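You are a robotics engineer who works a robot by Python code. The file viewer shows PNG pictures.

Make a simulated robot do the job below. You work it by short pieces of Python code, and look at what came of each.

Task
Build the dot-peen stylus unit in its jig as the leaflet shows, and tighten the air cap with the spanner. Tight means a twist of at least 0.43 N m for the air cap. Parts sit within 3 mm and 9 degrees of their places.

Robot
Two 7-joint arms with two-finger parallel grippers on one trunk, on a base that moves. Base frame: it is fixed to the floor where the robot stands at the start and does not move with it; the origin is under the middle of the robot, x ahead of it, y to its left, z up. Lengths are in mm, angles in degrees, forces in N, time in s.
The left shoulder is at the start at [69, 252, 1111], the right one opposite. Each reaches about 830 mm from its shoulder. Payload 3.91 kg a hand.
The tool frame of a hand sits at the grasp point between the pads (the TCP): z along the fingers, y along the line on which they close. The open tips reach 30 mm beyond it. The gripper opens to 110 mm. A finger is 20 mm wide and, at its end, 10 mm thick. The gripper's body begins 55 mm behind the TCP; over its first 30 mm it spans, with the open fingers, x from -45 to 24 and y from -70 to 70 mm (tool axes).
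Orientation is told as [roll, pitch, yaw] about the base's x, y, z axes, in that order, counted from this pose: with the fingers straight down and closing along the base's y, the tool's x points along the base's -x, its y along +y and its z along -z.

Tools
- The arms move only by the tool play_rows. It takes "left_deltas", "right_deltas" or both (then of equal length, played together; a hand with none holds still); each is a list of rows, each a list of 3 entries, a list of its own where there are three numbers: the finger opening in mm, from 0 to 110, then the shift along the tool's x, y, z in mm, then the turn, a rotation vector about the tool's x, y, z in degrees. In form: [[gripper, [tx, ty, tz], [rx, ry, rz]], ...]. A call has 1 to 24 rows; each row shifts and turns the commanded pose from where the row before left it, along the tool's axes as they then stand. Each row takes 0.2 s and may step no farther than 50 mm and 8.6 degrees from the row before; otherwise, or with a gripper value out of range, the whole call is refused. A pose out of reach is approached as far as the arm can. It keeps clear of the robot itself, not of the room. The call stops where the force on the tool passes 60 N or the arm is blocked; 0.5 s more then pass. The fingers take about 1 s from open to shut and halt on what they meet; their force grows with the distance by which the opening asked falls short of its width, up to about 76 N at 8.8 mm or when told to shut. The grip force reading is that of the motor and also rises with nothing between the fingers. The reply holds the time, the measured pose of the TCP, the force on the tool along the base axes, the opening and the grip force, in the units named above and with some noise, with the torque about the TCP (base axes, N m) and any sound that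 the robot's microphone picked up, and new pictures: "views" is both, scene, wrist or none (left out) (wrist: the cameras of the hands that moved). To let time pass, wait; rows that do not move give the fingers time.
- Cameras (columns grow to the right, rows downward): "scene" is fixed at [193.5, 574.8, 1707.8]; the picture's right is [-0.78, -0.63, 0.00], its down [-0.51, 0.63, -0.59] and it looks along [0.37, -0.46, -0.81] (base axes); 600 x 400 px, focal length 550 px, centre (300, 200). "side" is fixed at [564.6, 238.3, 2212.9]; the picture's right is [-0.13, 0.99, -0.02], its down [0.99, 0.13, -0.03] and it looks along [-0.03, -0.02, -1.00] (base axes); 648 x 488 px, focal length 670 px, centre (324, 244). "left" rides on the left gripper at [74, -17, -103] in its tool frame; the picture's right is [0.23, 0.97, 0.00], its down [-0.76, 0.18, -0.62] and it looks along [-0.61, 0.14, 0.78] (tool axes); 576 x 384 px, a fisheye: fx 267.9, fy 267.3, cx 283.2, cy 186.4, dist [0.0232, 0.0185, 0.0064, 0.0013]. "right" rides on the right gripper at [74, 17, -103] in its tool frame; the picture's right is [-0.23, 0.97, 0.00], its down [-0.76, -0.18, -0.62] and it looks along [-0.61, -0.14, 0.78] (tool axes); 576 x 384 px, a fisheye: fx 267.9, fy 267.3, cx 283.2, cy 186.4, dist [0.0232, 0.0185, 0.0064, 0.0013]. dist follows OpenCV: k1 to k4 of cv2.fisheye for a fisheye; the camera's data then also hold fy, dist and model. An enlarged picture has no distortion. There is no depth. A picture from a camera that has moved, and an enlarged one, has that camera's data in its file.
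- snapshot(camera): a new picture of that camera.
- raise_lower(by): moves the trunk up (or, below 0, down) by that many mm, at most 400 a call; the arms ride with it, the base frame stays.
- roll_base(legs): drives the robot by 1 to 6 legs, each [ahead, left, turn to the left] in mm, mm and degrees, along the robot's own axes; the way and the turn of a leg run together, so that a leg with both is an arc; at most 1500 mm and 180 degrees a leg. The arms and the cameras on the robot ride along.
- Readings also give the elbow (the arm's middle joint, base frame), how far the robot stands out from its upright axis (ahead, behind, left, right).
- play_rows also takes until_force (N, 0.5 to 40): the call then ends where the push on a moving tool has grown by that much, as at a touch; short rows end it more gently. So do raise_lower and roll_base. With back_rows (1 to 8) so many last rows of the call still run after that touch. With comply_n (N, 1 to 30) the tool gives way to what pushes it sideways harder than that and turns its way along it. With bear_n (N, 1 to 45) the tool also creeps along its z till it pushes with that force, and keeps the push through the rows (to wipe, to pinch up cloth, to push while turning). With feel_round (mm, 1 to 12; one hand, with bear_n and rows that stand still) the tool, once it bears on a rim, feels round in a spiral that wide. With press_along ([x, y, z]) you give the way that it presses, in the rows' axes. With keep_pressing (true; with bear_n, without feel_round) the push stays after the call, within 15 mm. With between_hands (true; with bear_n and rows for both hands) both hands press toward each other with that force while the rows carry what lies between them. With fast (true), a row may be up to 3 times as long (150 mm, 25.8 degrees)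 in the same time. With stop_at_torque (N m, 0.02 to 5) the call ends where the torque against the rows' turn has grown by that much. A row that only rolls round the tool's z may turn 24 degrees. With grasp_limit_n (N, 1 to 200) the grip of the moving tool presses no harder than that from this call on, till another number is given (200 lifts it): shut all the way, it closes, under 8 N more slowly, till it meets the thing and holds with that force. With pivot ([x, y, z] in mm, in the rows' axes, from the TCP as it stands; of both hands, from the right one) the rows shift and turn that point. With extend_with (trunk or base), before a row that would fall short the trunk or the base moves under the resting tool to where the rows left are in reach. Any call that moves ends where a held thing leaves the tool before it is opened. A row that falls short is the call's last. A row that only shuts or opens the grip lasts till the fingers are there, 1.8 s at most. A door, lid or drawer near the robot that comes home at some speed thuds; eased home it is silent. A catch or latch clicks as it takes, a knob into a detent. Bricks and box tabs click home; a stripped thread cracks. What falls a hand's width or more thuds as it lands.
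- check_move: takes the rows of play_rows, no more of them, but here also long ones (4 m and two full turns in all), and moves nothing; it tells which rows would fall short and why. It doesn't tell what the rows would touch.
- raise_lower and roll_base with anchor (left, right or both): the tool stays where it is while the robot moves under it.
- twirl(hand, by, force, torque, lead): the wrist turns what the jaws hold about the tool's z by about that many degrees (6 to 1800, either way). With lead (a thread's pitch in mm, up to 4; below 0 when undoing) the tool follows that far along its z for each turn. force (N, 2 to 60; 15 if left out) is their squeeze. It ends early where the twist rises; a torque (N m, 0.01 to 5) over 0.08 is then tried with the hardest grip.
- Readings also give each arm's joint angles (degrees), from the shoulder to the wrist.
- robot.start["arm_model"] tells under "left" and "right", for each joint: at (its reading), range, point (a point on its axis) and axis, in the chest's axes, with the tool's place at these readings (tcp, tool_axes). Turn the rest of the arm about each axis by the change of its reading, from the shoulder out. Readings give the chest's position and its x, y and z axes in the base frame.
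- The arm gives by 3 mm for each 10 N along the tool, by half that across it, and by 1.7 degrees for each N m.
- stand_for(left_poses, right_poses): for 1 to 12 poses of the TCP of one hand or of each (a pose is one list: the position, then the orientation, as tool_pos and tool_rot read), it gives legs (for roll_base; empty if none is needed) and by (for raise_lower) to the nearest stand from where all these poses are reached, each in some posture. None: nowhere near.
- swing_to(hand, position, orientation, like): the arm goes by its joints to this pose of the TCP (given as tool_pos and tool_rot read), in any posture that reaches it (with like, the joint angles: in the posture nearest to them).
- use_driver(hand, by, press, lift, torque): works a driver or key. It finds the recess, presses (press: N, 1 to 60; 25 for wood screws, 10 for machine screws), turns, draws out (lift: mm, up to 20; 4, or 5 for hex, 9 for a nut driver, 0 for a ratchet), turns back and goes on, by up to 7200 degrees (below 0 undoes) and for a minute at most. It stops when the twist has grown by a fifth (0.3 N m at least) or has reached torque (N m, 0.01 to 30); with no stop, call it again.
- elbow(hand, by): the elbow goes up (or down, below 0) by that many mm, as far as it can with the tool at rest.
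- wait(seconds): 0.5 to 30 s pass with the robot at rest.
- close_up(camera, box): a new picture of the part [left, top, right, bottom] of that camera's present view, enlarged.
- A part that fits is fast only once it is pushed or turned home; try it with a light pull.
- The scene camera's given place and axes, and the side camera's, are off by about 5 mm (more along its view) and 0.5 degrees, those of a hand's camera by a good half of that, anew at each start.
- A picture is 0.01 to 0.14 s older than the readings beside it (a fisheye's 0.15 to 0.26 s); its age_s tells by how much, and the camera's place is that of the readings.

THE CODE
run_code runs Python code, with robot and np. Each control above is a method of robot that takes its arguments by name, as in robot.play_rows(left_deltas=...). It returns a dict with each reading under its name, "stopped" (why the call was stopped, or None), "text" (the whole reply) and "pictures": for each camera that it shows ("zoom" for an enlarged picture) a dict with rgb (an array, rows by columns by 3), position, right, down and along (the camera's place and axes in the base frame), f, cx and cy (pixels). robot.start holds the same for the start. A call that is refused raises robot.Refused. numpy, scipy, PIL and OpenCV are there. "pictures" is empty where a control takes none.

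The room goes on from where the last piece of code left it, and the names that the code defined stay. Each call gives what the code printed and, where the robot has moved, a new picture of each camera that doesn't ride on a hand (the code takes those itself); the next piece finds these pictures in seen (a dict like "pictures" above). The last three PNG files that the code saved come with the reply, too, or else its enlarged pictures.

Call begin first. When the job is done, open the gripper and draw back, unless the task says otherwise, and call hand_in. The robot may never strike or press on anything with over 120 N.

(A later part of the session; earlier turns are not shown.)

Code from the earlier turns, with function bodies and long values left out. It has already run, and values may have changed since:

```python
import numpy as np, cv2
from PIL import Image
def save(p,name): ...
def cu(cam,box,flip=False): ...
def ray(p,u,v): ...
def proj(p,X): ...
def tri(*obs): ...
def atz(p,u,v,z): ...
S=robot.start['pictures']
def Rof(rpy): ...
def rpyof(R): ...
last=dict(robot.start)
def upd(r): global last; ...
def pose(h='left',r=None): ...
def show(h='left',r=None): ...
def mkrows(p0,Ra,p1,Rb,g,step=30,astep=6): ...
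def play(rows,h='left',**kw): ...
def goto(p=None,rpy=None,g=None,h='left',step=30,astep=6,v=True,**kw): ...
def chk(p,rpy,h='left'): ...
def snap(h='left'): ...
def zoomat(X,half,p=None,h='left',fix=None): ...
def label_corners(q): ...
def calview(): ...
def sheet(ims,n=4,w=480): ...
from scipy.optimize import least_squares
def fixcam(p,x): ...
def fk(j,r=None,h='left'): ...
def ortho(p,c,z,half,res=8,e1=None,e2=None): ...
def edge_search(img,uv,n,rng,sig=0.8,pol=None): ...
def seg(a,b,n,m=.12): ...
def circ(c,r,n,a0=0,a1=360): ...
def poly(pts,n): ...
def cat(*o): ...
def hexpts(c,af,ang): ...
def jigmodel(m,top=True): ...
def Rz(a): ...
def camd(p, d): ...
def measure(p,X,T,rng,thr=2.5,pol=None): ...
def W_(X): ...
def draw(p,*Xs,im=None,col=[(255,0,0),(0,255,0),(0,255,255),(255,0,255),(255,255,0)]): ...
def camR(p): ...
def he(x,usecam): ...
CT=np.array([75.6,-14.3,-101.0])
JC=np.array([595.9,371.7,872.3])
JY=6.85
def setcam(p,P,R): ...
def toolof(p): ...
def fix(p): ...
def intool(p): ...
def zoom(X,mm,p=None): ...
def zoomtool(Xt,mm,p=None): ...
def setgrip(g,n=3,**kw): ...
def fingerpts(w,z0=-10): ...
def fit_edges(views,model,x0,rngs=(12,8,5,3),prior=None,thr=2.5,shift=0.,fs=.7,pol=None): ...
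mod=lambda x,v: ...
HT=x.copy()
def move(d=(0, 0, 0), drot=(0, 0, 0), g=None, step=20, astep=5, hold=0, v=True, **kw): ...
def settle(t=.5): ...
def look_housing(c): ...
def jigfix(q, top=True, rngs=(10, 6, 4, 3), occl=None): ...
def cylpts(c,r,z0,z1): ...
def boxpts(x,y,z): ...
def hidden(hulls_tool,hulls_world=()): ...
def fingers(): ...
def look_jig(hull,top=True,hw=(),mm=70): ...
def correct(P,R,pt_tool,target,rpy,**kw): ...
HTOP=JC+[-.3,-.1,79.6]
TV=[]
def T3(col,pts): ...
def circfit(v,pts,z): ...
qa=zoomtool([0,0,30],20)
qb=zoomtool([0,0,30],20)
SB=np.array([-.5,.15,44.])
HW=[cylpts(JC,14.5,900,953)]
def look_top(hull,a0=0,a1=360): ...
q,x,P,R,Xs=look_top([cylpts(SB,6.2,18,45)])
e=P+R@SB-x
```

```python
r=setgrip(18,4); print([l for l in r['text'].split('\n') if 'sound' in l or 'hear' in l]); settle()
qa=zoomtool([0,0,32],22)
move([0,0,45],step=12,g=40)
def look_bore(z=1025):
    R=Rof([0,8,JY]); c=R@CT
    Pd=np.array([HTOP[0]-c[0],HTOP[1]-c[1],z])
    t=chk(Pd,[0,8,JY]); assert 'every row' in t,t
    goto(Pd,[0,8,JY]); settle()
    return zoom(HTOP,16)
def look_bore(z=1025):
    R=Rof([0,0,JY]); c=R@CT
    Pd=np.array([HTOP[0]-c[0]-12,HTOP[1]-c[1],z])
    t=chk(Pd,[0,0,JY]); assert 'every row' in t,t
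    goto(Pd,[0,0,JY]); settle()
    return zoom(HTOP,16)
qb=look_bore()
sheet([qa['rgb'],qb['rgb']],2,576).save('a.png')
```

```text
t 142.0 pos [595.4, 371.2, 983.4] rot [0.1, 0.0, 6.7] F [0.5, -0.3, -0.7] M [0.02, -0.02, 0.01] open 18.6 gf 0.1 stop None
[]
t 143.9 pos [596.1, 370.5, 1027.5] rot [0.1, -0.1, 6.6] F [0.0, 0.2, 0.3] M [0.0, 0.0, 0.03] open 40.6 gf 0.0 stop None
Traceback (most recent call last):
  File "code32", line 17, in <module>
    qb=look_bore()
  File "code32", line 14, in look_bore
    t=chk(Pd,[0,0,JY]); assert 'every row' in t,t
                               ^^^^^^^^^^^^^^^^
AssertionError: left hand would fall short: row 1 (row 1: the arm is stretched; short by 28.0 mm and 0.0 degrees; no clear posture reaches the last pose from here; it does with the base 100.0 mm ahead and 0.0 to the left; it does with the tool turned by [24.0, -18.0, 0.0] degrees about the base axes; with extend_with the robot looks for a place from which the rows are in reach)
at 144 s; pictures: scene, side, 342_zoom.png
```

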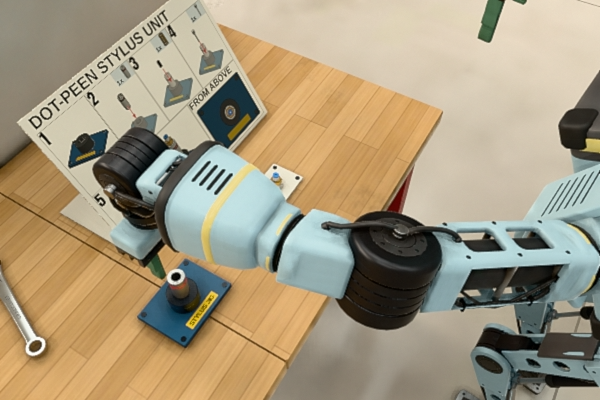

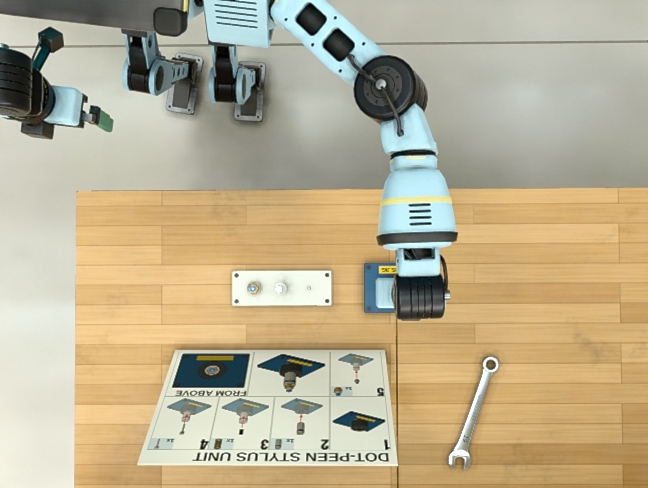

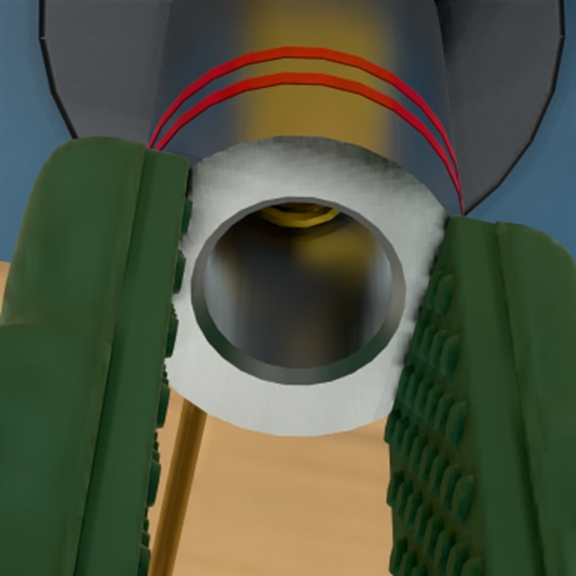

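```python
goto([570,300,1030],[0,0,7])
r=upd(robot.roll_base(legs=[[60,30,0]])); show(); print(r['robot x, y, heading'])
qb=look_bore(1020)
print(chk([624,142,940],[0,0,7]),chk([631,89,905],[0,0,7]))
goto([624,142,1020],[0,0,7],g=32)
a,_=cu('side',[385,275,413,301])
goto([623.8,141.8,965],[0,0,7],step=15); settle()
ST=np.array([623.7,141.8,925.2])
q=zoom(ST+[0,0,-15],28); P,R=toolof(q); print(P,rpyof(R))
sheet([qb['rgb'],a,draw(q,circ(ST,6.7,24)[0],circ([624.2,143.1,896.2],4.5,24)[0])],3,576).save('a.png')
```

```text
t 145.0 pos [569.6, 301.0, 1031.1] rot [0.0, 0.3, 7.2] F [0.2, 0.3, 0.1] M [0.01, 0.0, 0.03] open 40.6 gf 0.1 stop None
t 146.4 pos [630.7, 332.3, 1030.1] rot [-0.1, 0.4, 7.3] F [0.1, -0.6, 0.7] M [-0.01, 0.0, 0.02] open 40.6 gf 0.0 stop None
[89.1, -178.1, -0.1]
t 147.5 pos [655.7, 392.8, 1020.4] rot [0.1, 0.0, 6.8] F [0.5, -0.5, -0.6] M [0.01, -0.03, 0.02] open 40.6 gf 0.1 stop None
every row is in reach every row is in reach
t 150.3 pos [623.4, 142.0, 1021.7] rot [0.2, -0.2, 6.9] F [0.5, 0.0, 1.3] M [0.0, 0.0, -0.02] open 31.9 gf 0.2 stop None
t 151.4 pos [623.9, 142.9, 965.1] rot [0.0, 0.4, 6.9] F [0.3, -0.7, 0.2] M [-0.01, 0.04, -0.01] open 31.9 gf 0.1 stop None
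[623.85 142.9  965.12] [-0.17  0.32  6.81]
at 152 s; pictures: scene, side, a.png
```

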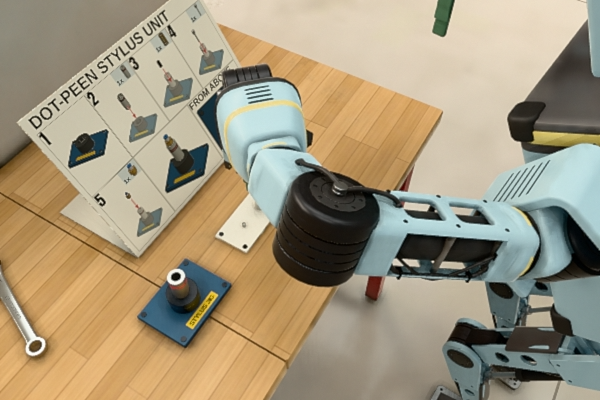

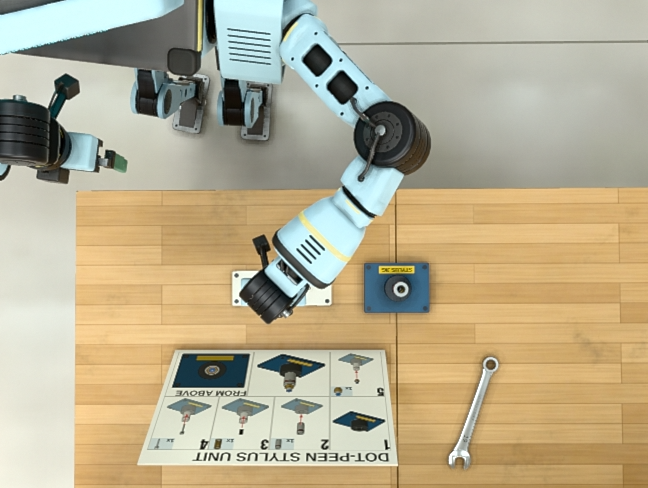

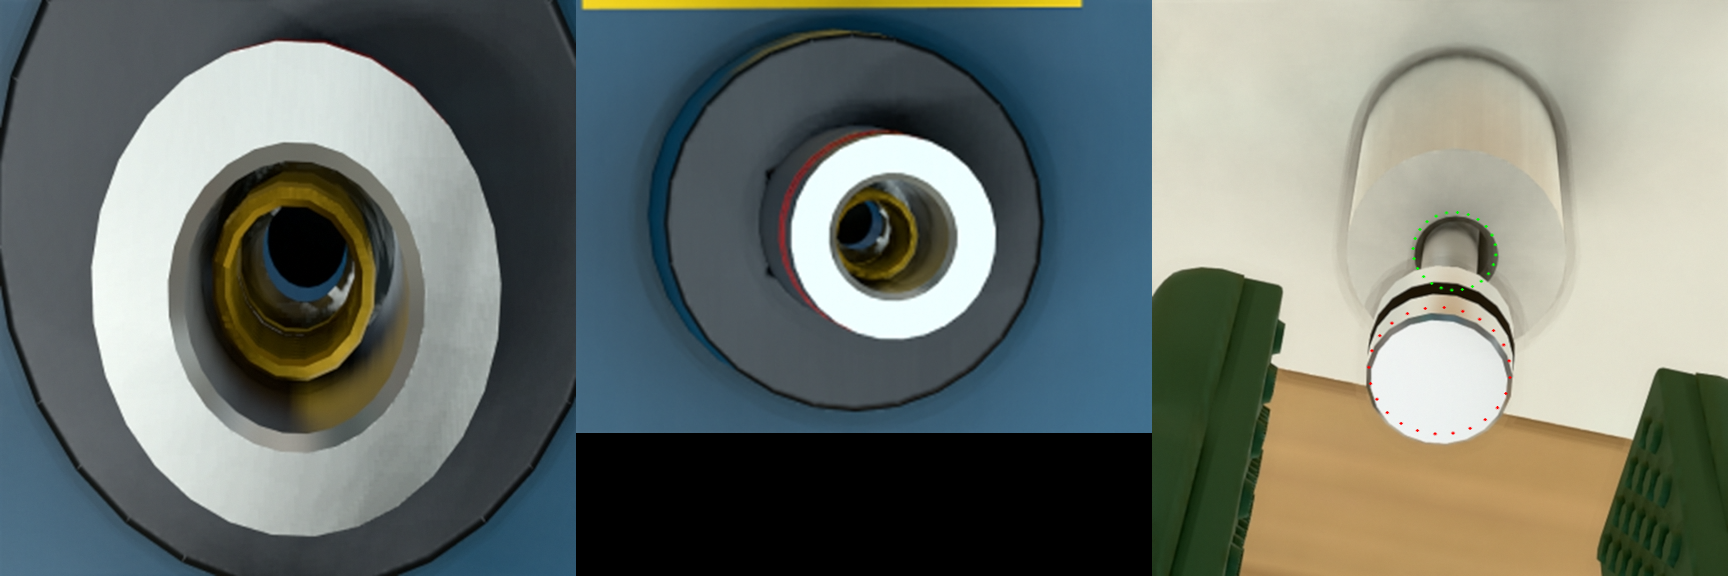

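```python
x,vs,e=fit_edges([q,TV[1][1],TV[2][1]],lambda x,v:circ(x[:3],x[3],36),np.r_[ST+[.5,0,.3],6.8],rngs=(12,6,3),thr=5,shift=.6); print(x,e,[v['position']-w['position'] for v,w in zip(vs,[q,TV[1][1],TV[2][1]])])
STx=x.copy()
ims=[draw(v,circ(x[:3],x[3],24)[0],circ(x[:3]+[0,.3,-8],7.1,24)[0],circ(x[:3]+[0,.3,-10],7.1,24)[0]) for v in vs]
c=x[:3]-(vs[0]['position']-q['position']); print(c)
move([c[0]-P[0],c[1]+.2-P[1],c[2]+22.5-P[2]],[.1,-.3,0],g=26,step=4,until_force=4); settle()
q=zoomtool([0,0,32],24); qt=intool(q)
x,_,e=fit_edges([qt],lambda x,v:circ(x[:3],STx[3],36),[0,0,22.5],rngs=(14,6,3),thr=5); print('top in tool',x,e)
ims.append(draw(qt,circ(x,STx[3],24)[0]))
sheet(ims,2,576).save('a.png')
```

```text
[625.39 142.75 923.1    6.99] 0.37291547936801495 [array([-4.63, -0.93,  7.81]), array([ 0.3 ,  0.91, -0.06]), array([ 0.71,  0.01, -2.1 ])]
[630.02 143.68 915.29]
t 153.9 pos [630.3, 143.4, 937.6] rot [-0.3, -0.1, 6.8] F [-0.2, 0.6, -0.7] M [-0.01, -0.01, -0.02] open 25.8 gf 0.0 stop None
top in tool [ 5.49 -0.58 14.04] 0.45922730710282
at 154 s; pictures: scene, side, a.png
```

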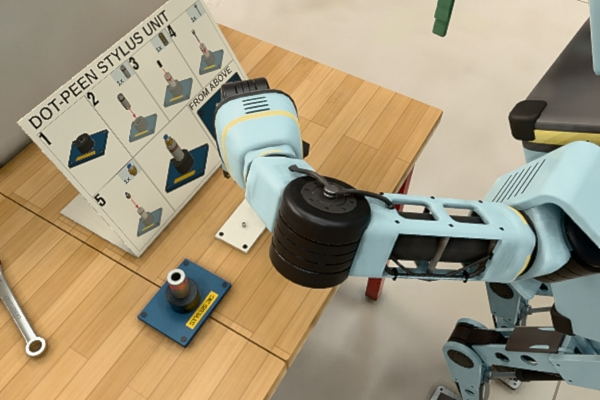

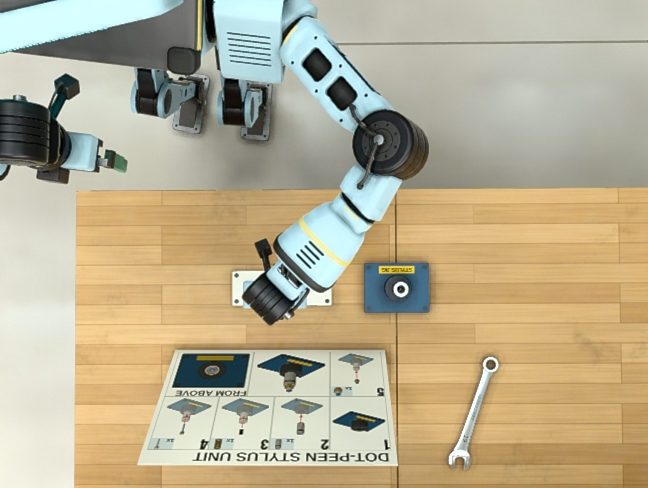

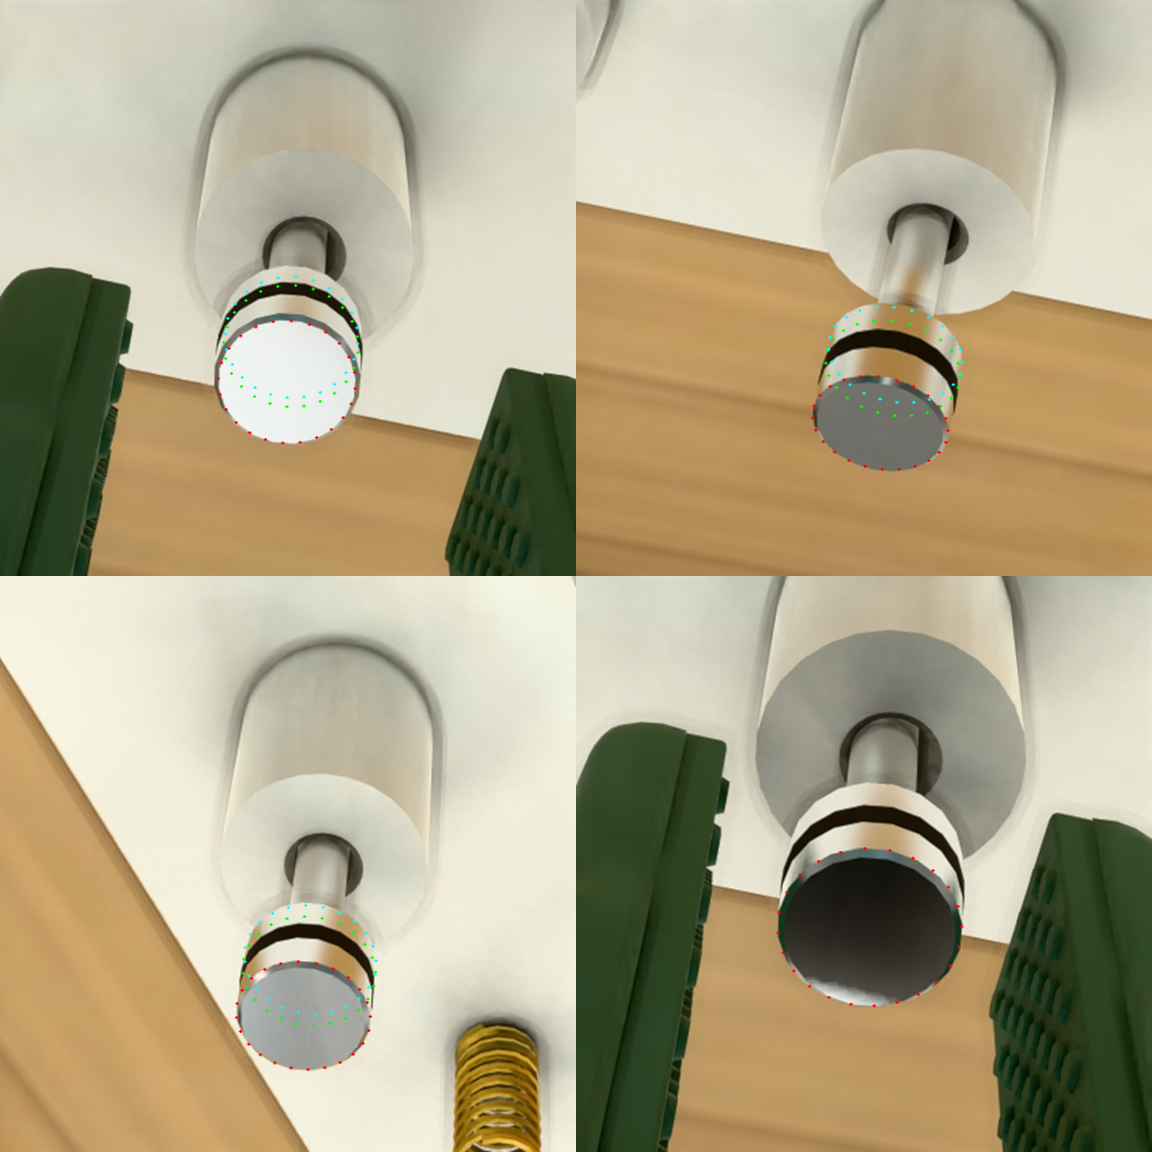

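```python
P,R=toolof(q)
c=P+R@x; print(c)
move([624.5-P[0],142.4-P[1],946.5-P[2]],step=4); settle()
q=zoomtool([0,0,32],24); qt=intool(q); P,R=toolof(q); print(P,rpyof(R))
x,_,e=fit_edges([qt],lambda x,v:circ(x[:3],7.0,36),[0,0,22.5],rngs=(14,6,3),thr=5); print('top in tool',x,e,P+R@x)
Image.fromarray(draw(qt,circ([0,0,22.7],7,24)[0],circ([0,0,32],7.1,24)[0],circ([0,0,P[2]-896.2],4.4,24)[0])).save('a.png')
```

```text
[624.85 142.11 923.48]
t 155.5 pos [625.1, 141.6, 946.6] rot [-0.3, -0.2, 6.8] F [0.1, 0.1, -0.1] M [-0.02, 0.01, 0.03] open 25.8 gf 0.0 stop None
[624.14 141.79 946.48] [-0.45 -0.19  6.85]
top in tool [-1.93  0.28 25.19] 0.6275897439992355 [626.13 142.12 921.29]
at 156 s; pictures: scene, side, a.png
```

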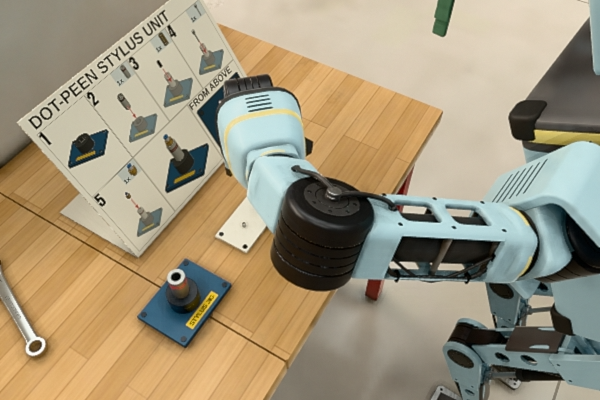

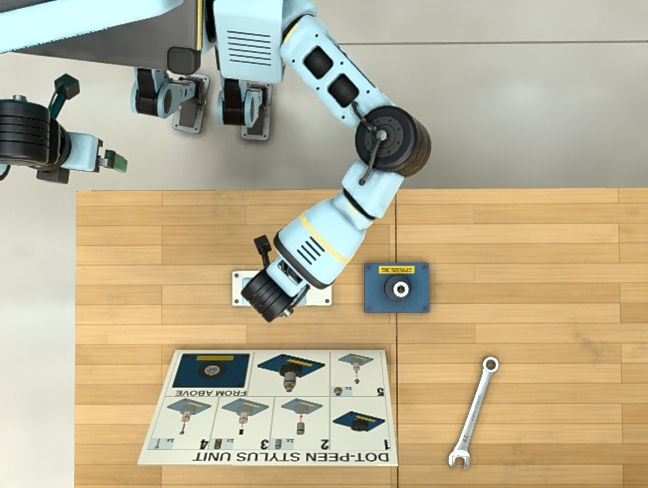

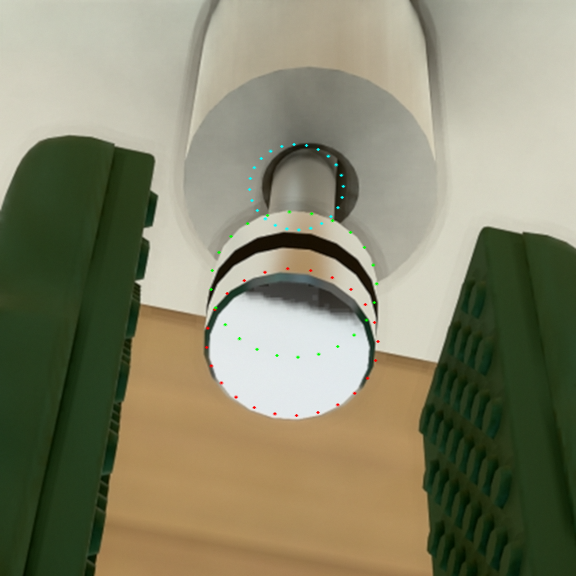

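```python
move([0,.7,-.5],[.35,.15,0])
setgrip(0,3,grasp_limit_n=15); settle(); show()
qa=zoomtool([0,0,40],28)
move([0,0,36],step=2.5,until_force=5); move([0,0,40],step=10); settle()
qb=zoomtool([0,0,48],28)
sheet([draw(intool(q),circ([0,0,22.2],7,24)[0],circ([0,0,31.5],7.1,24)[0],circ([0,0,75],3,12)[0],np.array([[0,0,82.]])) for q in(qa,qb)],2,576).save('a.png')
```

```text
t 156.6 pos [624.2, 143.5, 945.7] rot [0.1, 0.1, 6.8] F [0.5, -0.1, -0.3] M [0.0, 0.01, 0.04] open 25.8 gf 0.2 stop None
t 158.1 pos [625.0, 143.3, 945.3] rot [0.2, -0.3, 6.8] F [-0.1, 0.1, -0.5] M [0.03, -0.03, 0.01] open 13.1 gf 14.1 stop None
t 158.6 pos [625.0, 143.3, 945.3] rot [0.2, -0.3, 6.8] F [0.2, 0.6, 0.3] M [0.03, -0.04, 0.0] open 13.1 gf 14.0 stop None
t 162.1 pos [624.8, 141.5, 982.1] rot [0.2, -0.3, 6.8] F [0.0, 0.0, -1.3] M [0.01, 0.01, -0.01] open 13.1 gf 14.3 stop None
t 163.3 pos [624.5, 142.4, 1021.4] rot [0.1, -0.3, 6.8] F [-0.7, 0.1, 0.9] M [0.01, -0.01, 0.02] open 13.1 gf 14.7 stop None
at 164 s; pictures: scene, side, a.png
```

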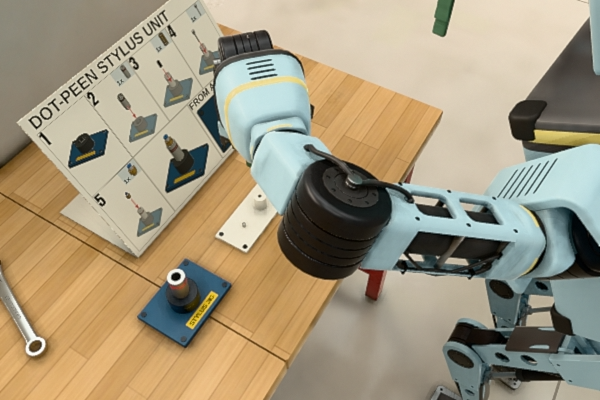

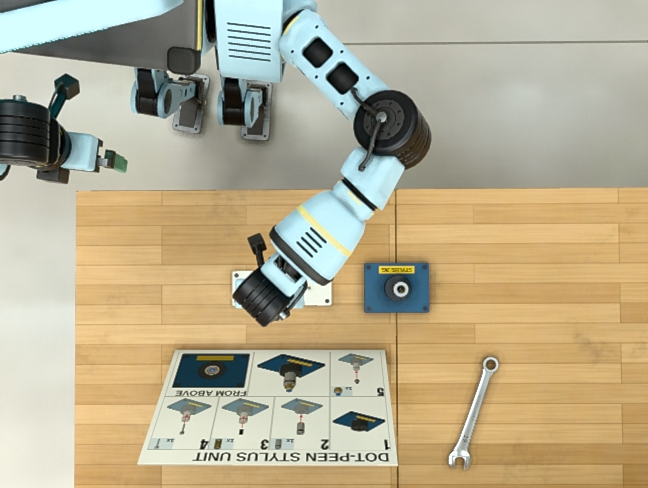

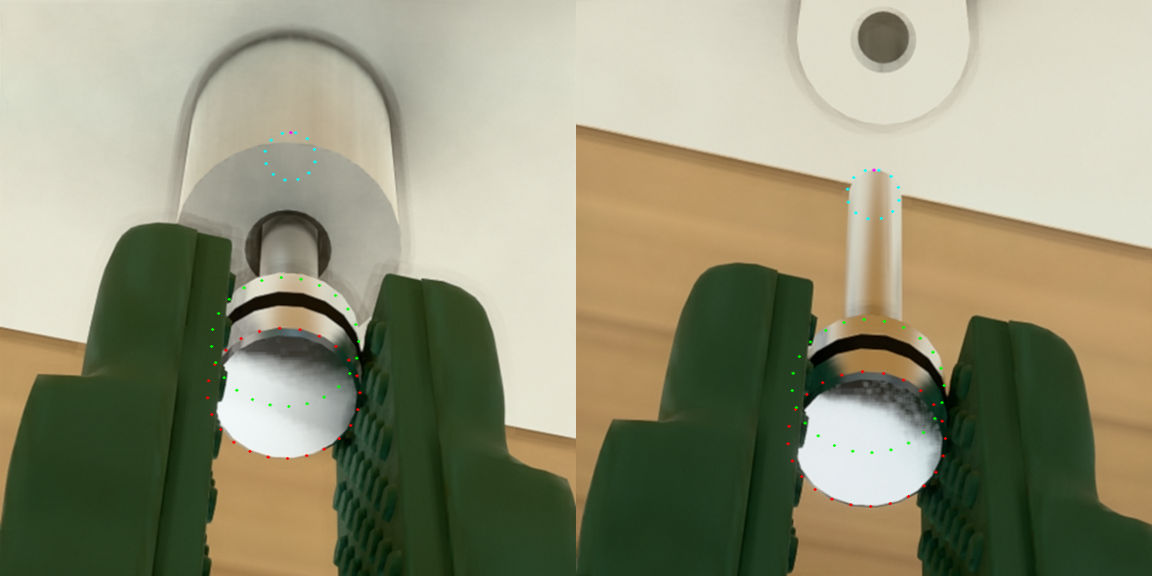

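```python
goto([624,142,1055],[0,0,7],step=20)
goto([HTOP[0],HTOP[1],1055],[0,0,JY],step=25)
TIP=np.array([0,.1,81.]); HULL=[cylpts(TIP,3.3,30,82),cylpts(TIP,7.3,21,33)]
q,x,P,R,Xs=look_top(HULL)
correct(P,R,TIP,x+[0,0,6],[0,0,JY],step=6)
q,x,P,R,Xs=look_top(HULL); print('tip rel. bore',P+R@TIP-x)
u,v=proj(S['scene'],HTOP+[0,0,30])[0]; a,sc=cu('scene',[u-45,v-35,u+45,v+35])
sheet([draw(q,Xs,circ([0,.1,75],3,12)[0]@R.T+P),a],2,600).save('a.png')
```

```text
t 164.7 pos [624.4, 142.7, 1056.1] rot [-0.1, 0.3, 7.3] F [-0.1, 0.7, 0.0] M [-0.06, -0.02, 0.01] open 13.1 gf 14.7 stop None
t 167.1 pos [595.6, 372.2, 1054.3] rot [0.1, -0.1, 6.9] F [0.2, 0.0, 0.4] M [0.0, 0.01, 0.05] open 13.1 gf 13.9 stop None
jig fix [-0.19  0.18  0.23  0.15 -0.02  0.02] err 0.33 147 tool [ 595.55  370.73 1054.58] [ 0.29 -0.12  6.82]
housing top [-0.32 -0.32 79.58] err 0.17 105
t 168.5 pos [596.4, 371.9, 1037.9] rot [0.2, 0.0, 6.9] F [-0.4, 0.2, -0.4] M [-0.01, -0.03, 0.0] open 13.1 gf 14.1 stop None
jig fix [-0.11 -0.22  0.38  0.02 -0.02  0.03] err 0.30 147 tool [ 596.02  371.79 1038.71] [ 0.16 -0.13  6.8 ]
housing top [-0.38 -0.22 79.39] err 0.23 105
tip rel. bore [0.64 0.66 6.02]
at 169 s; pictures: scene, side, a.png
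```

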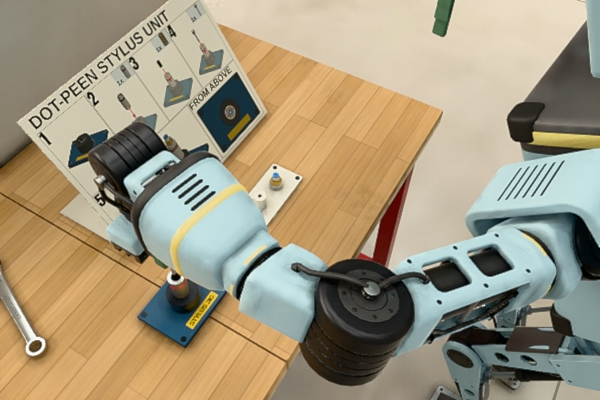

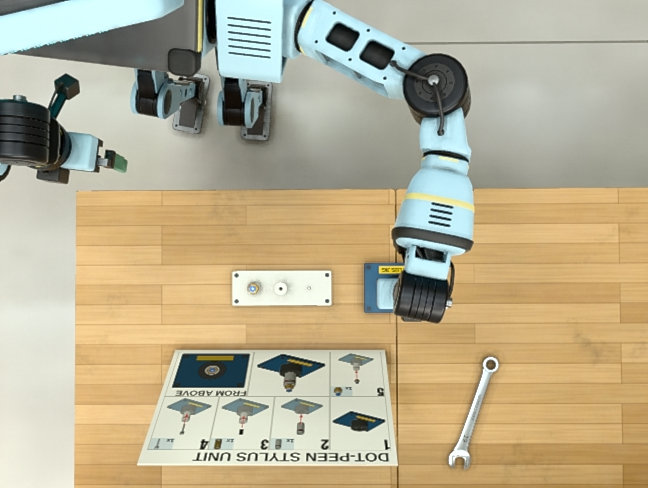

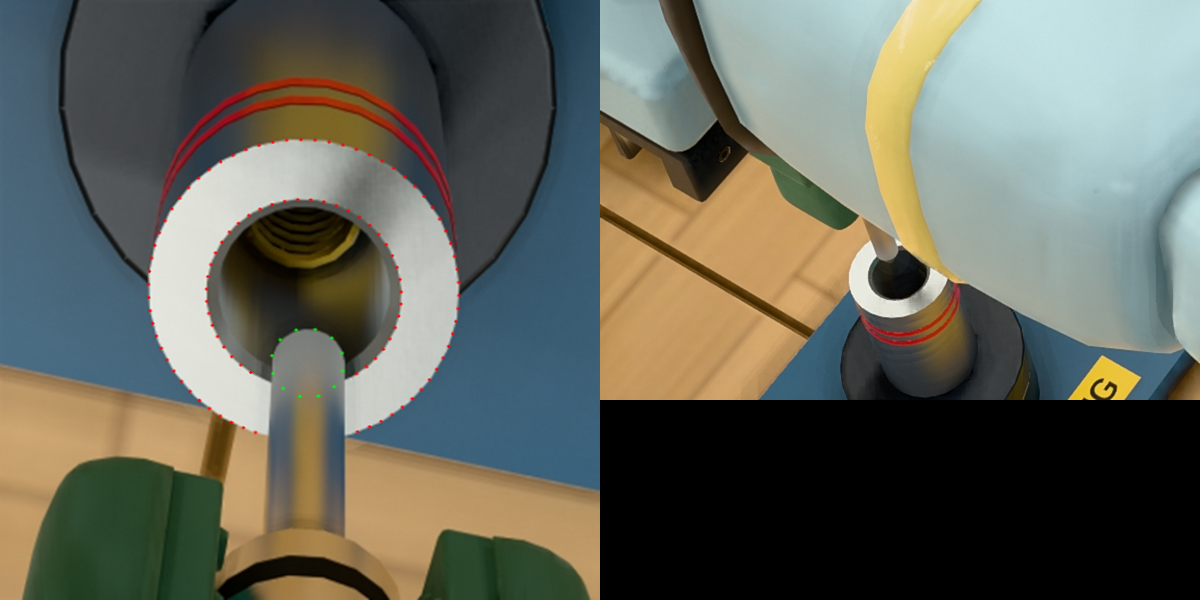

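```python
move([-.6,-.6,-20],[-.12,.1,0],step=2,until_force=2.5)
q,x,P,R,Xs=look_top(HULL); e=P+R@TIP-x; print('tip rel. bore',e); ims=[draw(q,Xs)]
if not last['stopped']:
    r=move([-e[0],-e[1],-(e[2]+38)],step=1.5,until_force=2.5)
    q,x,P,R,Xs=look_top(HULL); e=P+R@TIP-x; print('tip rel. bore',e); ims.append(draw(q,Xs))
sheet(ims,2,576).save('a.png')
```

```text
t 171.5 pos [595.6, 369.6, 1019.1] rot [-0.2, 0.3, 6.8] F [-0.4, 0.5, -0.3] M [0.0, 0.0, -0.01] open 13.1 gf 14.2 stop None
jig fix [-0.28  0.05  0.25  0.05  0.01  0.01] err 0.27 147 tool [ 595.13  370.42 1019.4 ] [-0.19  0.29  6.78]
housing top [-0.26 -0.06 79.3 ] err 0.23 82
tip rel. bore [ -0.9   -1.43 -13.2 ]
t 175.8 pos [598.2, 372.6, 994.5] rot [-0.2, 0.3, 6.8] F [0.4, 0.0, -0.1] M [0.02, -0.02, 0.02] open 13.1 gf 14.0 stop None
jig fix [-0.54  0.24 -0.53  0.14 -0.   -0.01] err 0.28 146 tool [597.   372.21 993.72] [-0.06  0.27  6.81]
housing top [-0.32 -0.21 79.59] err 0.33 34
tip rel. bore [  1.03   0.69 -39.17]
at 176 s; pictures: scene, side, a.png
```

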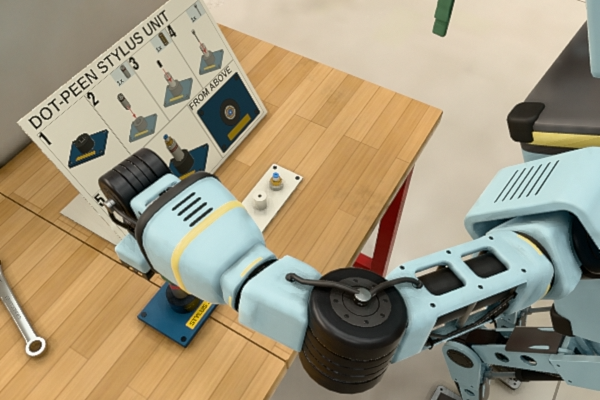

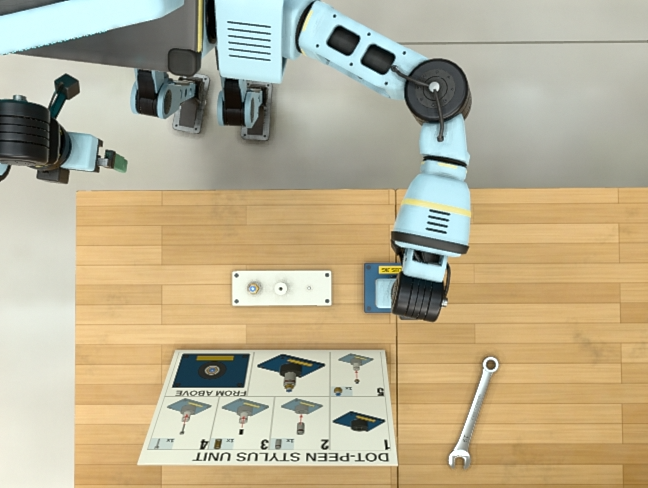

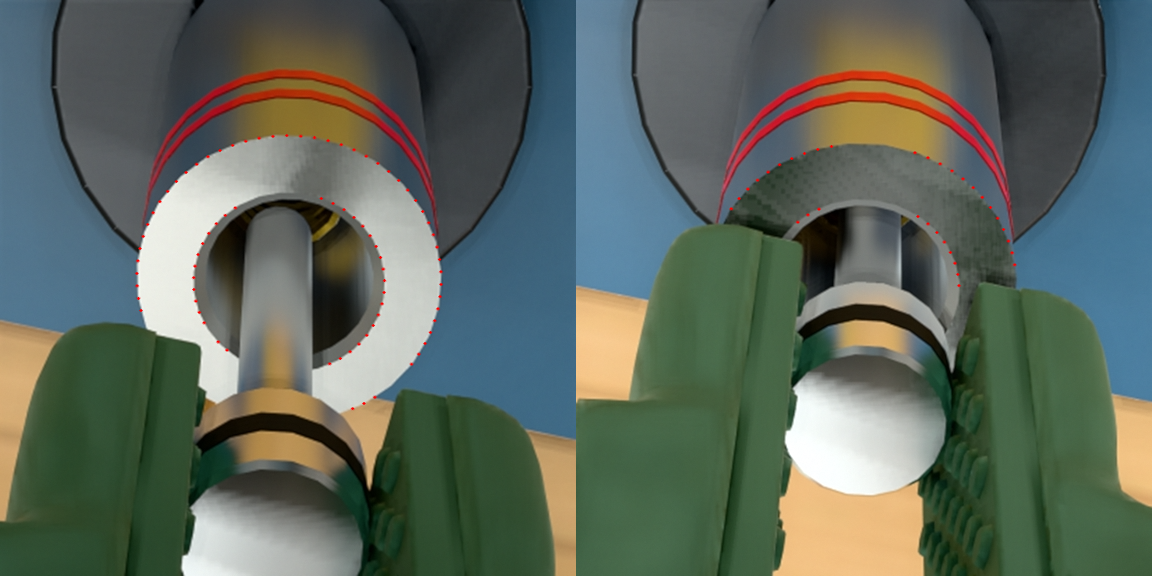

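```python
HD=np.array([0,.1,31.5])
for i in range(5):
    e=P+R@HD-x; print('head underside rel. bore',e)
    if np.hypot(*e[:2])<.45 and e[2]<.6: break
    dz=-min(5,max(0,e[2]+.2)) if (np.hypot(*e[:2])<1.0 or e[2]>6) else 0
    r=move([-e[0]*.85,-e[1]*.85,dz],step=1.5,until_force=2.5)
    q,x,P,R,Xs=look_top(HULL); x=HTOP.copy()+[0,-.1,0]
    if r['stopped']: break
print('head underside rel. bore',P+R@HD-x)
Image.fromarray(draw(q,Xs)).save('a.png')
```

```text
head underside rel. bore [ 1.26  0.77 10.33]
t 177.4 pos [596.1, 372.1, 989.4] rot [-0.2, 0.3, 6.8] F [0.2, 0.5, -0.1] M [-0.02, -0.02, 0.0] open 13.1 gf 13.9 stop None
jig fix [-0.07 -0.81 -0.63  0.27 -0.01 -0.01] err 0.29 139 tool [595.85 371.15 988.57] [0.02 0.24 6.84]
housing top [-0.33 -0.41 79.59] err 0.28 21
head underside rel. bore [ 0.11 -0.26  5.17]
t 179.1 pos [595.9, 372.4, 983.7] rot [-0.3, 0.3, 6.8] F [-0.3, -0.1, 0.3] M [-0.01, -0.01, -0.02] open 13.1 gf 14.0 stop None
jig fix [ 0.21 -0.34  0.09  0.17  0.01 -0.03] err 0.26 137 tool [595.62 371.8  984.11] [-0.07  0.26  6.77]
housing top [-0.34 -0.33 79.6 ] err 0.23 14
head underside rel. bore [-0.13  0.35  0.71]
t 180.0 pos [594.6, 372.3, 984.1] rot [-0.2, 0.3, 6.8] F [-0.7, -0.7, 0.5] M [0.03, 0.0, 0.03] open 13.1 gf 14.1 stop None
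jig fix [ 1.1  -0.5  -0.59  0.07 -0.01 -0.  ] err 0.30 137 tool [595.63 371.93 982.85] [-0.13  0.27  6.81]
housing top [-0.4  -0.18 79.6 ] err 0.16 7
head underside rel. bore [-0.12  0.44 -0.55]
t 180.9 pos [594.5, 372.4, 983.9] rot [-0.3, 0.3, 6.8] F [0.0, 0.7, 0.2] M [-0.01, 0.02, -0.01] open 13.1 gf 14.9 stop None
jig fix [ 1.07 -0.37 -0.41  0.25 -0.03  0.  ] err 0.28 137 tool [595.57 371.71 983.08] [-0.    0.23  6.82]
housing top [-0.36 -0.38 79.6 ] err 0.22 7
head underside rel. bore [-0.17  0.29 -0.32]
head underside rel. bore [-0.17  0.29 -0.32]
at 181 s; pictures: scene, side, a.png
```

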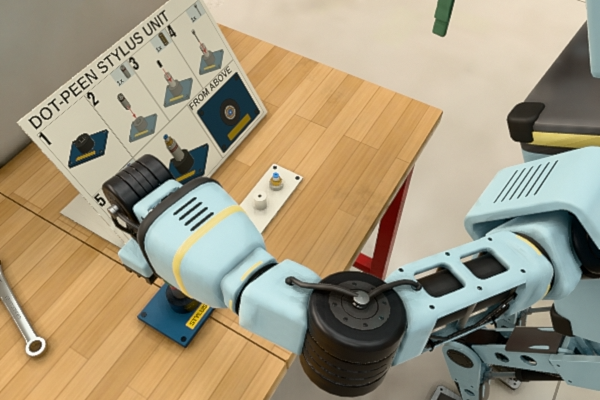

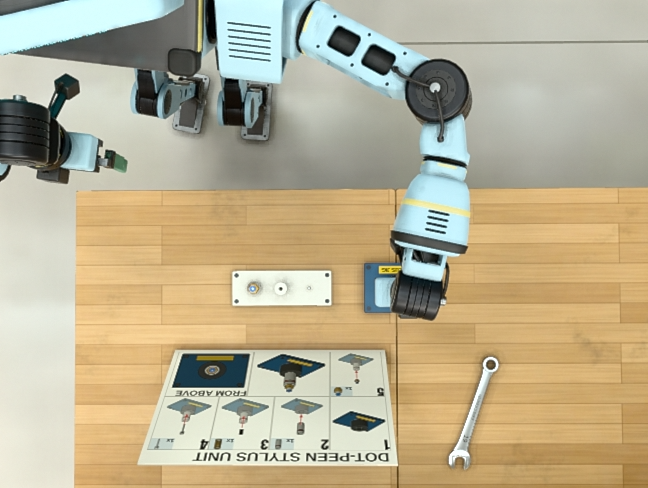

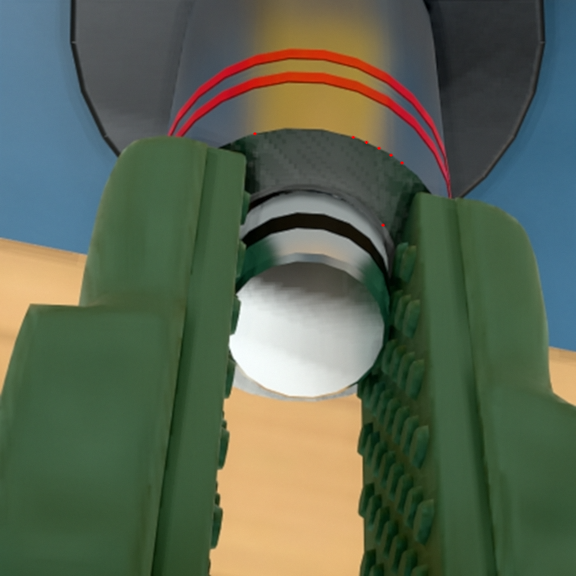

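```python
r=setgrip(20,4); print(r['text'].split('\n')[:3]); settle(1)
q,P,R=look_jig([],hw=HW); qa=setcam(zoom(HTOP,22),P,R)
move([0,0,40],step=12,g=40)
qb=look_bore(1020)
sheet([draw(qa,circ(HTOP-[0,0,10],7,24)[0],circ(HTOP-[0,0,13],7,24)[0]),qb['rgb']],2,576).save('a.png')
```

```text
t 182.6 pos [594.5, 372.4, 984.0] rot [-0.3, 0.3, 6.8] F [0.7, 0.6, -0.5] M [0.04, 0.0, -0.03] open 19.8 gf 0.0 stop None
['clock: 182.6', 'left_tool_pos: [594.5, 372.4, 984.0]', 'left_tool_rot: [-0.3, 0.3, 6.8]']
jig fix [ 1.06 -0.41 -0.41  0.29 -0.02  0.02] err 0.26 134 tool [595.57 371.63 983.09] [0.04 0.23 6.84]
t 185.4 pos [596.1, 371.2, 1022.1] rot [-0.3, 0.3, 6.8] F [-0.4, 0.4, 0.0] M [0.01, -0.04, 0.01] open 39.7 gf 0.0 stop None
t 186.5 pos [656.8, 394.7, 1021.0] rot [-0.1, 0.1, 6.8] F [0.5, 0.5, 0.0] M [-0.01, 0.02, 0.0] open 39.7 gf 0.1 stop None
at 187 s; pictures: scene, side, a.png
```

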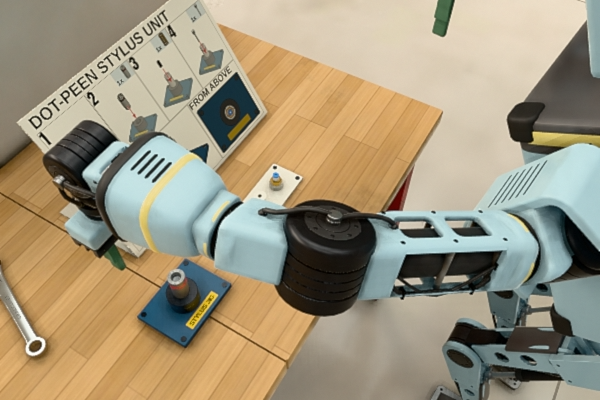

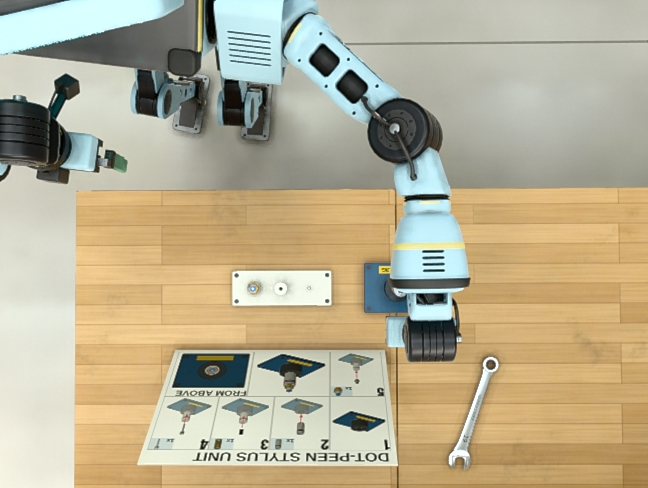

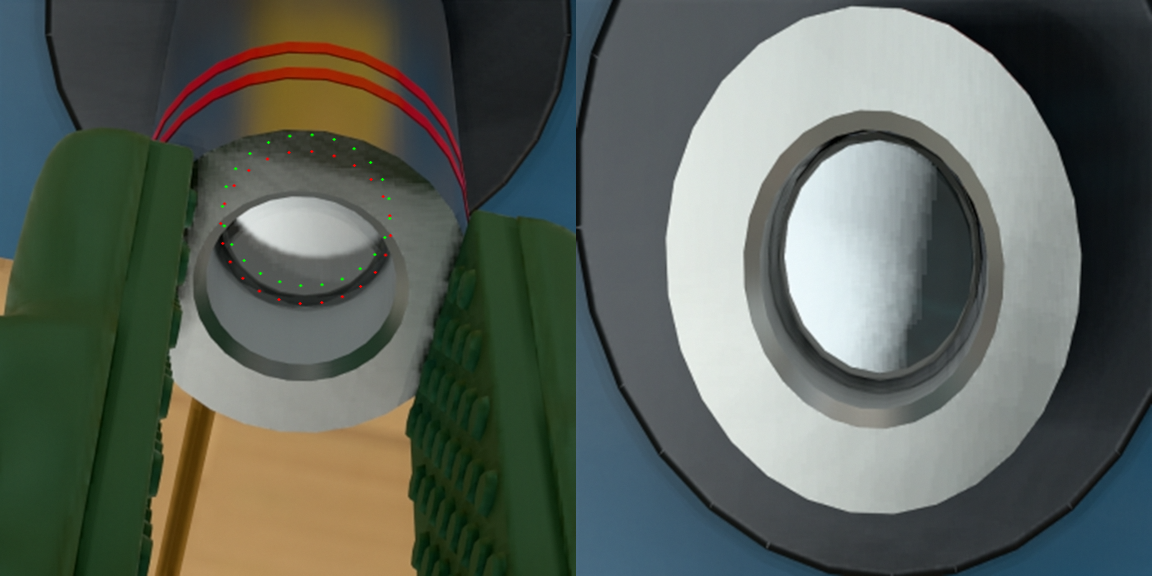

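```python
goto([620,300,1020],[0,0,7],g=40)
print(chk([630.8,89,945],[0,0,37]))
goto([630.8,89,1000],[0,0,37],g=40)
goto([630.8,89,942],[0,0,37],step=15); settle()
CP=np.array([630.8,89.0,898.6])
q=zoom(CP+[0,0,-12],24); P,R=toolof(q); print(P,rpyof(R)); qc0=q
Image.fromarray(draw(q,circ(CP,6.45,24)[0],hexpts([CP[0],CP[1],874.5],19,97),hexpts([CP[0],CP[1],884.5],19,97))).save('a.png')
```

```text
t 188.2 pos [618.3, 298.6, 1020.5] rot [0.2, -0.1, 6.8] F [0.0, 0.2, 0.4] M [0.02, 0.02, 0.01] open 39.7 gf 0.0 stop None
every row is in reach
t 190.2 pos [631.8, 88.0, 999.3] rot [0.1, 0.3, 37.4] F [0.1, -0.4, 0.5] M [0.0, 0.02, -0.02] open 39.7 gf 0.0 stop None
t 191.3 pos [631.6, 89.9, 943.3] rot [-0.4, 0.0, 36.6] F [-0.9, 0.2, -0.1] M [0.01, -0.03, -0.02] open 39.7 gf 0.0 stop None
[631.06  89.84 944.31] [-0.4  -0.06 36.66]
at 192 s; pictures: scene, side, a.png
```

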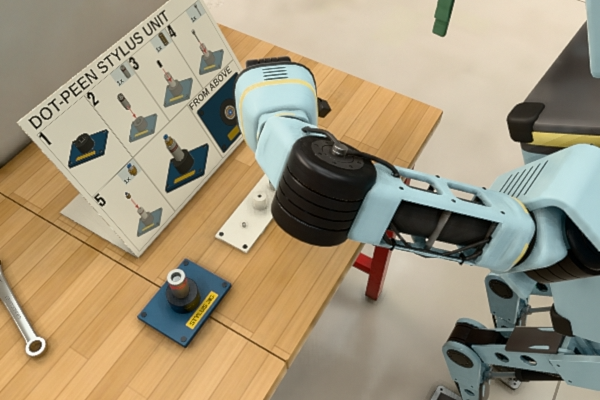

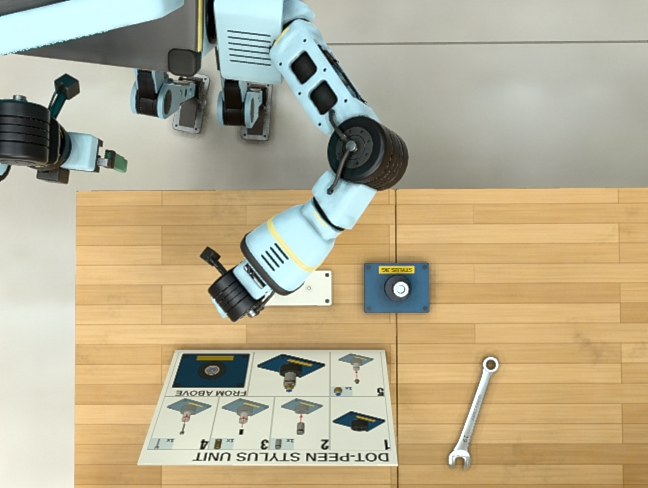

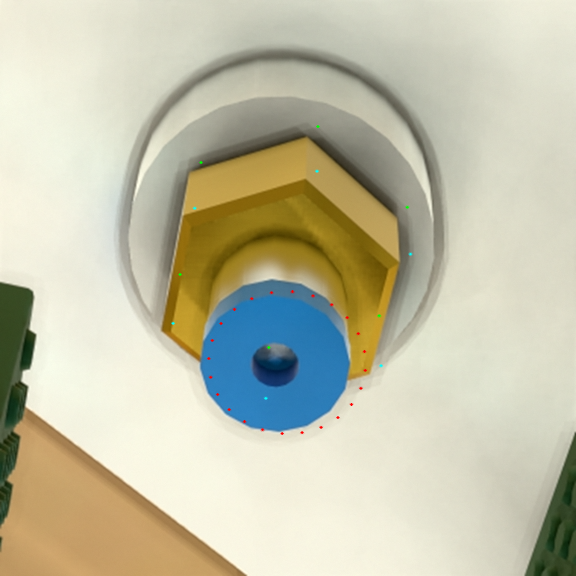

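```python
def hv(c,z,ang,af=19): return np.array([c[0]+af/np.sqrt(3)*np.cos(np.radians(ang)),c[1]+af/np.sqrt(3)*np.sin(np.radians(ang)),z])
def capres(y):
    c=y[:2]; z0,z1,z3,a,af=y[2:7]; o=[]
    v=dict(qc0); 
    for z,da,uv in [(z0,120,(307,136)),(z0,180,(190,172)),(z0,60,(398,215)),(z1,120,(305,180)),(z1,180,(183,216)),(z1,60,(400,262)),(z1,240,(161,330)),(z1,0,(370,375))]:
        o.append(proj(v,hv(c,z,a+da,af))[0]-uv)
    o.append(proj(v,[c[0],c[1],z3])[0]-(275,364))
    for i,(pts,bl) in enumerate([([(z0,120,(1199,154)),(z0,60,(1316,175)),(z0,0,(1363,258)),(z1,120,(1190,169)),(z1,60,(1280,180)),(z1,0,(1335,276)),(z1,-60,(1298,339))],(1198,286)),([(z0,120,(1222,604)),(z0,60,(1309,625)),(z0,0,(1355,696)),(z1,120,(1192,655)),(z1,60,(1284,672)),(z1,0,(1337,750)),(z1,-60,(1294,795)),(z1,180,(1154,710))],(1222,795)),([(z0,180,(1211,1144)),(z0,120,(1298,1155)),(z1,180,(1198,1171)),(z1,120,(1287,1182)),(z1,60,(1331,1270)),(z1,240,(1155,1249))],(1226,1298))]):
        v=dict(TV[i][2]); v['position']=v['position']+y[7+3*i:10+3*i]
        for z,da,uv in pts: o.append(proj(v,hv(c,z,a+da,af))[0]-np.array(uv)%480*1.2)
        o.append(proj(v,[c[0],c[1],z3])[0]-np.array(bl)%480*1.2)
    return np.r_[np.concatenate(o),y[7:]*2]
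f=least_squares(capres,np.r_[631,89,875,884,898.6,97,19,np.zeros(9)],loss='soft_l1'); print(f.x); print(f.fun.round(0))
```

```text
[631.66  88.52 875.86 885.68 898.14  96.95  18.89   0.2    0.54   0.09   0.81  -0.15   0.81   0.57  -1.4    0.09]
[-0. -1.  0. -1. -2.  1.  0. -0.  0.  0. -1.  0.  1.  1. -0. -1.  1.  0. 32. -2. -3. -3.  1. -2. -2.  1.  1. 13. -2.  2.  0.  1.  0. -0. -7.  1. -1. -0. -0.
  2.  2. -1.  5.  3.  0. -3.  1.  3. -0. -1. -4. -0. -1. -1. -1. -0. -1. -1.  1.  0. -1.  0.  2. -0.  4.  2.  0.  1.  0.  2. -0.  2.  1. -3.  0.]
at 192 s; pictures: none, as the robot has not moved
```

```python
def caphex(x,v=None,af=18.9):
    # x: centre x,y, z of hex underside, angle; only edges that face the camera
    return None
move([631.66-P[0],88.52-P[1],915-P[2]],[.35,.15,.3],g=32,step=5,until_force=4); settle()
def blue_in_tool(z0,fixz=True):
    q=zoomtool([0,0,z0+12],24); qt=intool(q)
    im=np.asarray(q['rgb']).astype(float)
    x,_,e=fit_edges([qt],lambda x,v:circ(x[:3],6.4,24,80,280),[0,0,z0],rngs=(22,10,4),thr=4,prior=[5,5,.02])
    return q,qt,x,e
P,R=toolof(fix(snap()))
q,qt,x,e=blue_in_tool(P[2]-898.1); print(P,rpyof(R),x,e)
ims=[draw(qt,circ(x,6.4,24)[0],hexpts(x+[0,0,22.2],18.9,0),hexpts(x+[0,0,12.4],18.9,0))]
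d=R@[x[0],x[1],0]
move([d[0],d[1],907.9-P[2]],step=2,until_force=4); settle()
P,R=toolof(fix(snap()))
q,qt,x,e=blue_in_tool(P[2]-898.1); print(P,rpyof(R),x,e)
ims.append(draw(qt,circ(x,6.4,24)[0],hexpts(x+[0,0,22.2],18.9,0),hexpts(x+[0,0,12.4],18.9,0)))
sheet(ims,2,576).save('a.png')
```

```text
t 193.9 pos [631.1, 89.5, 913.9] rot [0.2, 0.0, 37.1] F [-0.1, 0.5, -0.2] M [-0.01, 0.0, -0.01] open 37.1 gf 0.0 stop None
[630.84  89.43 914.1 ] [ 0.2  -0.1  37.16] [ 1.27 -1.45 16.01] 0.4869988025847532
t 195.7 pos [631.6, 87.1, 909.8] rot [0.2, 0.0, 37.1] F [0.4, -0.1, -0.1] M [0.01, 0.02, -0.01] open 32.0 gf 0.1 stop None
[630.86  87.43 909.2 ] [ 0.11 -0.08 37.11] [-1.07  0.93 11.11] 0.6469498191738733
at 196 s; pictures: scene, side, a.png
```

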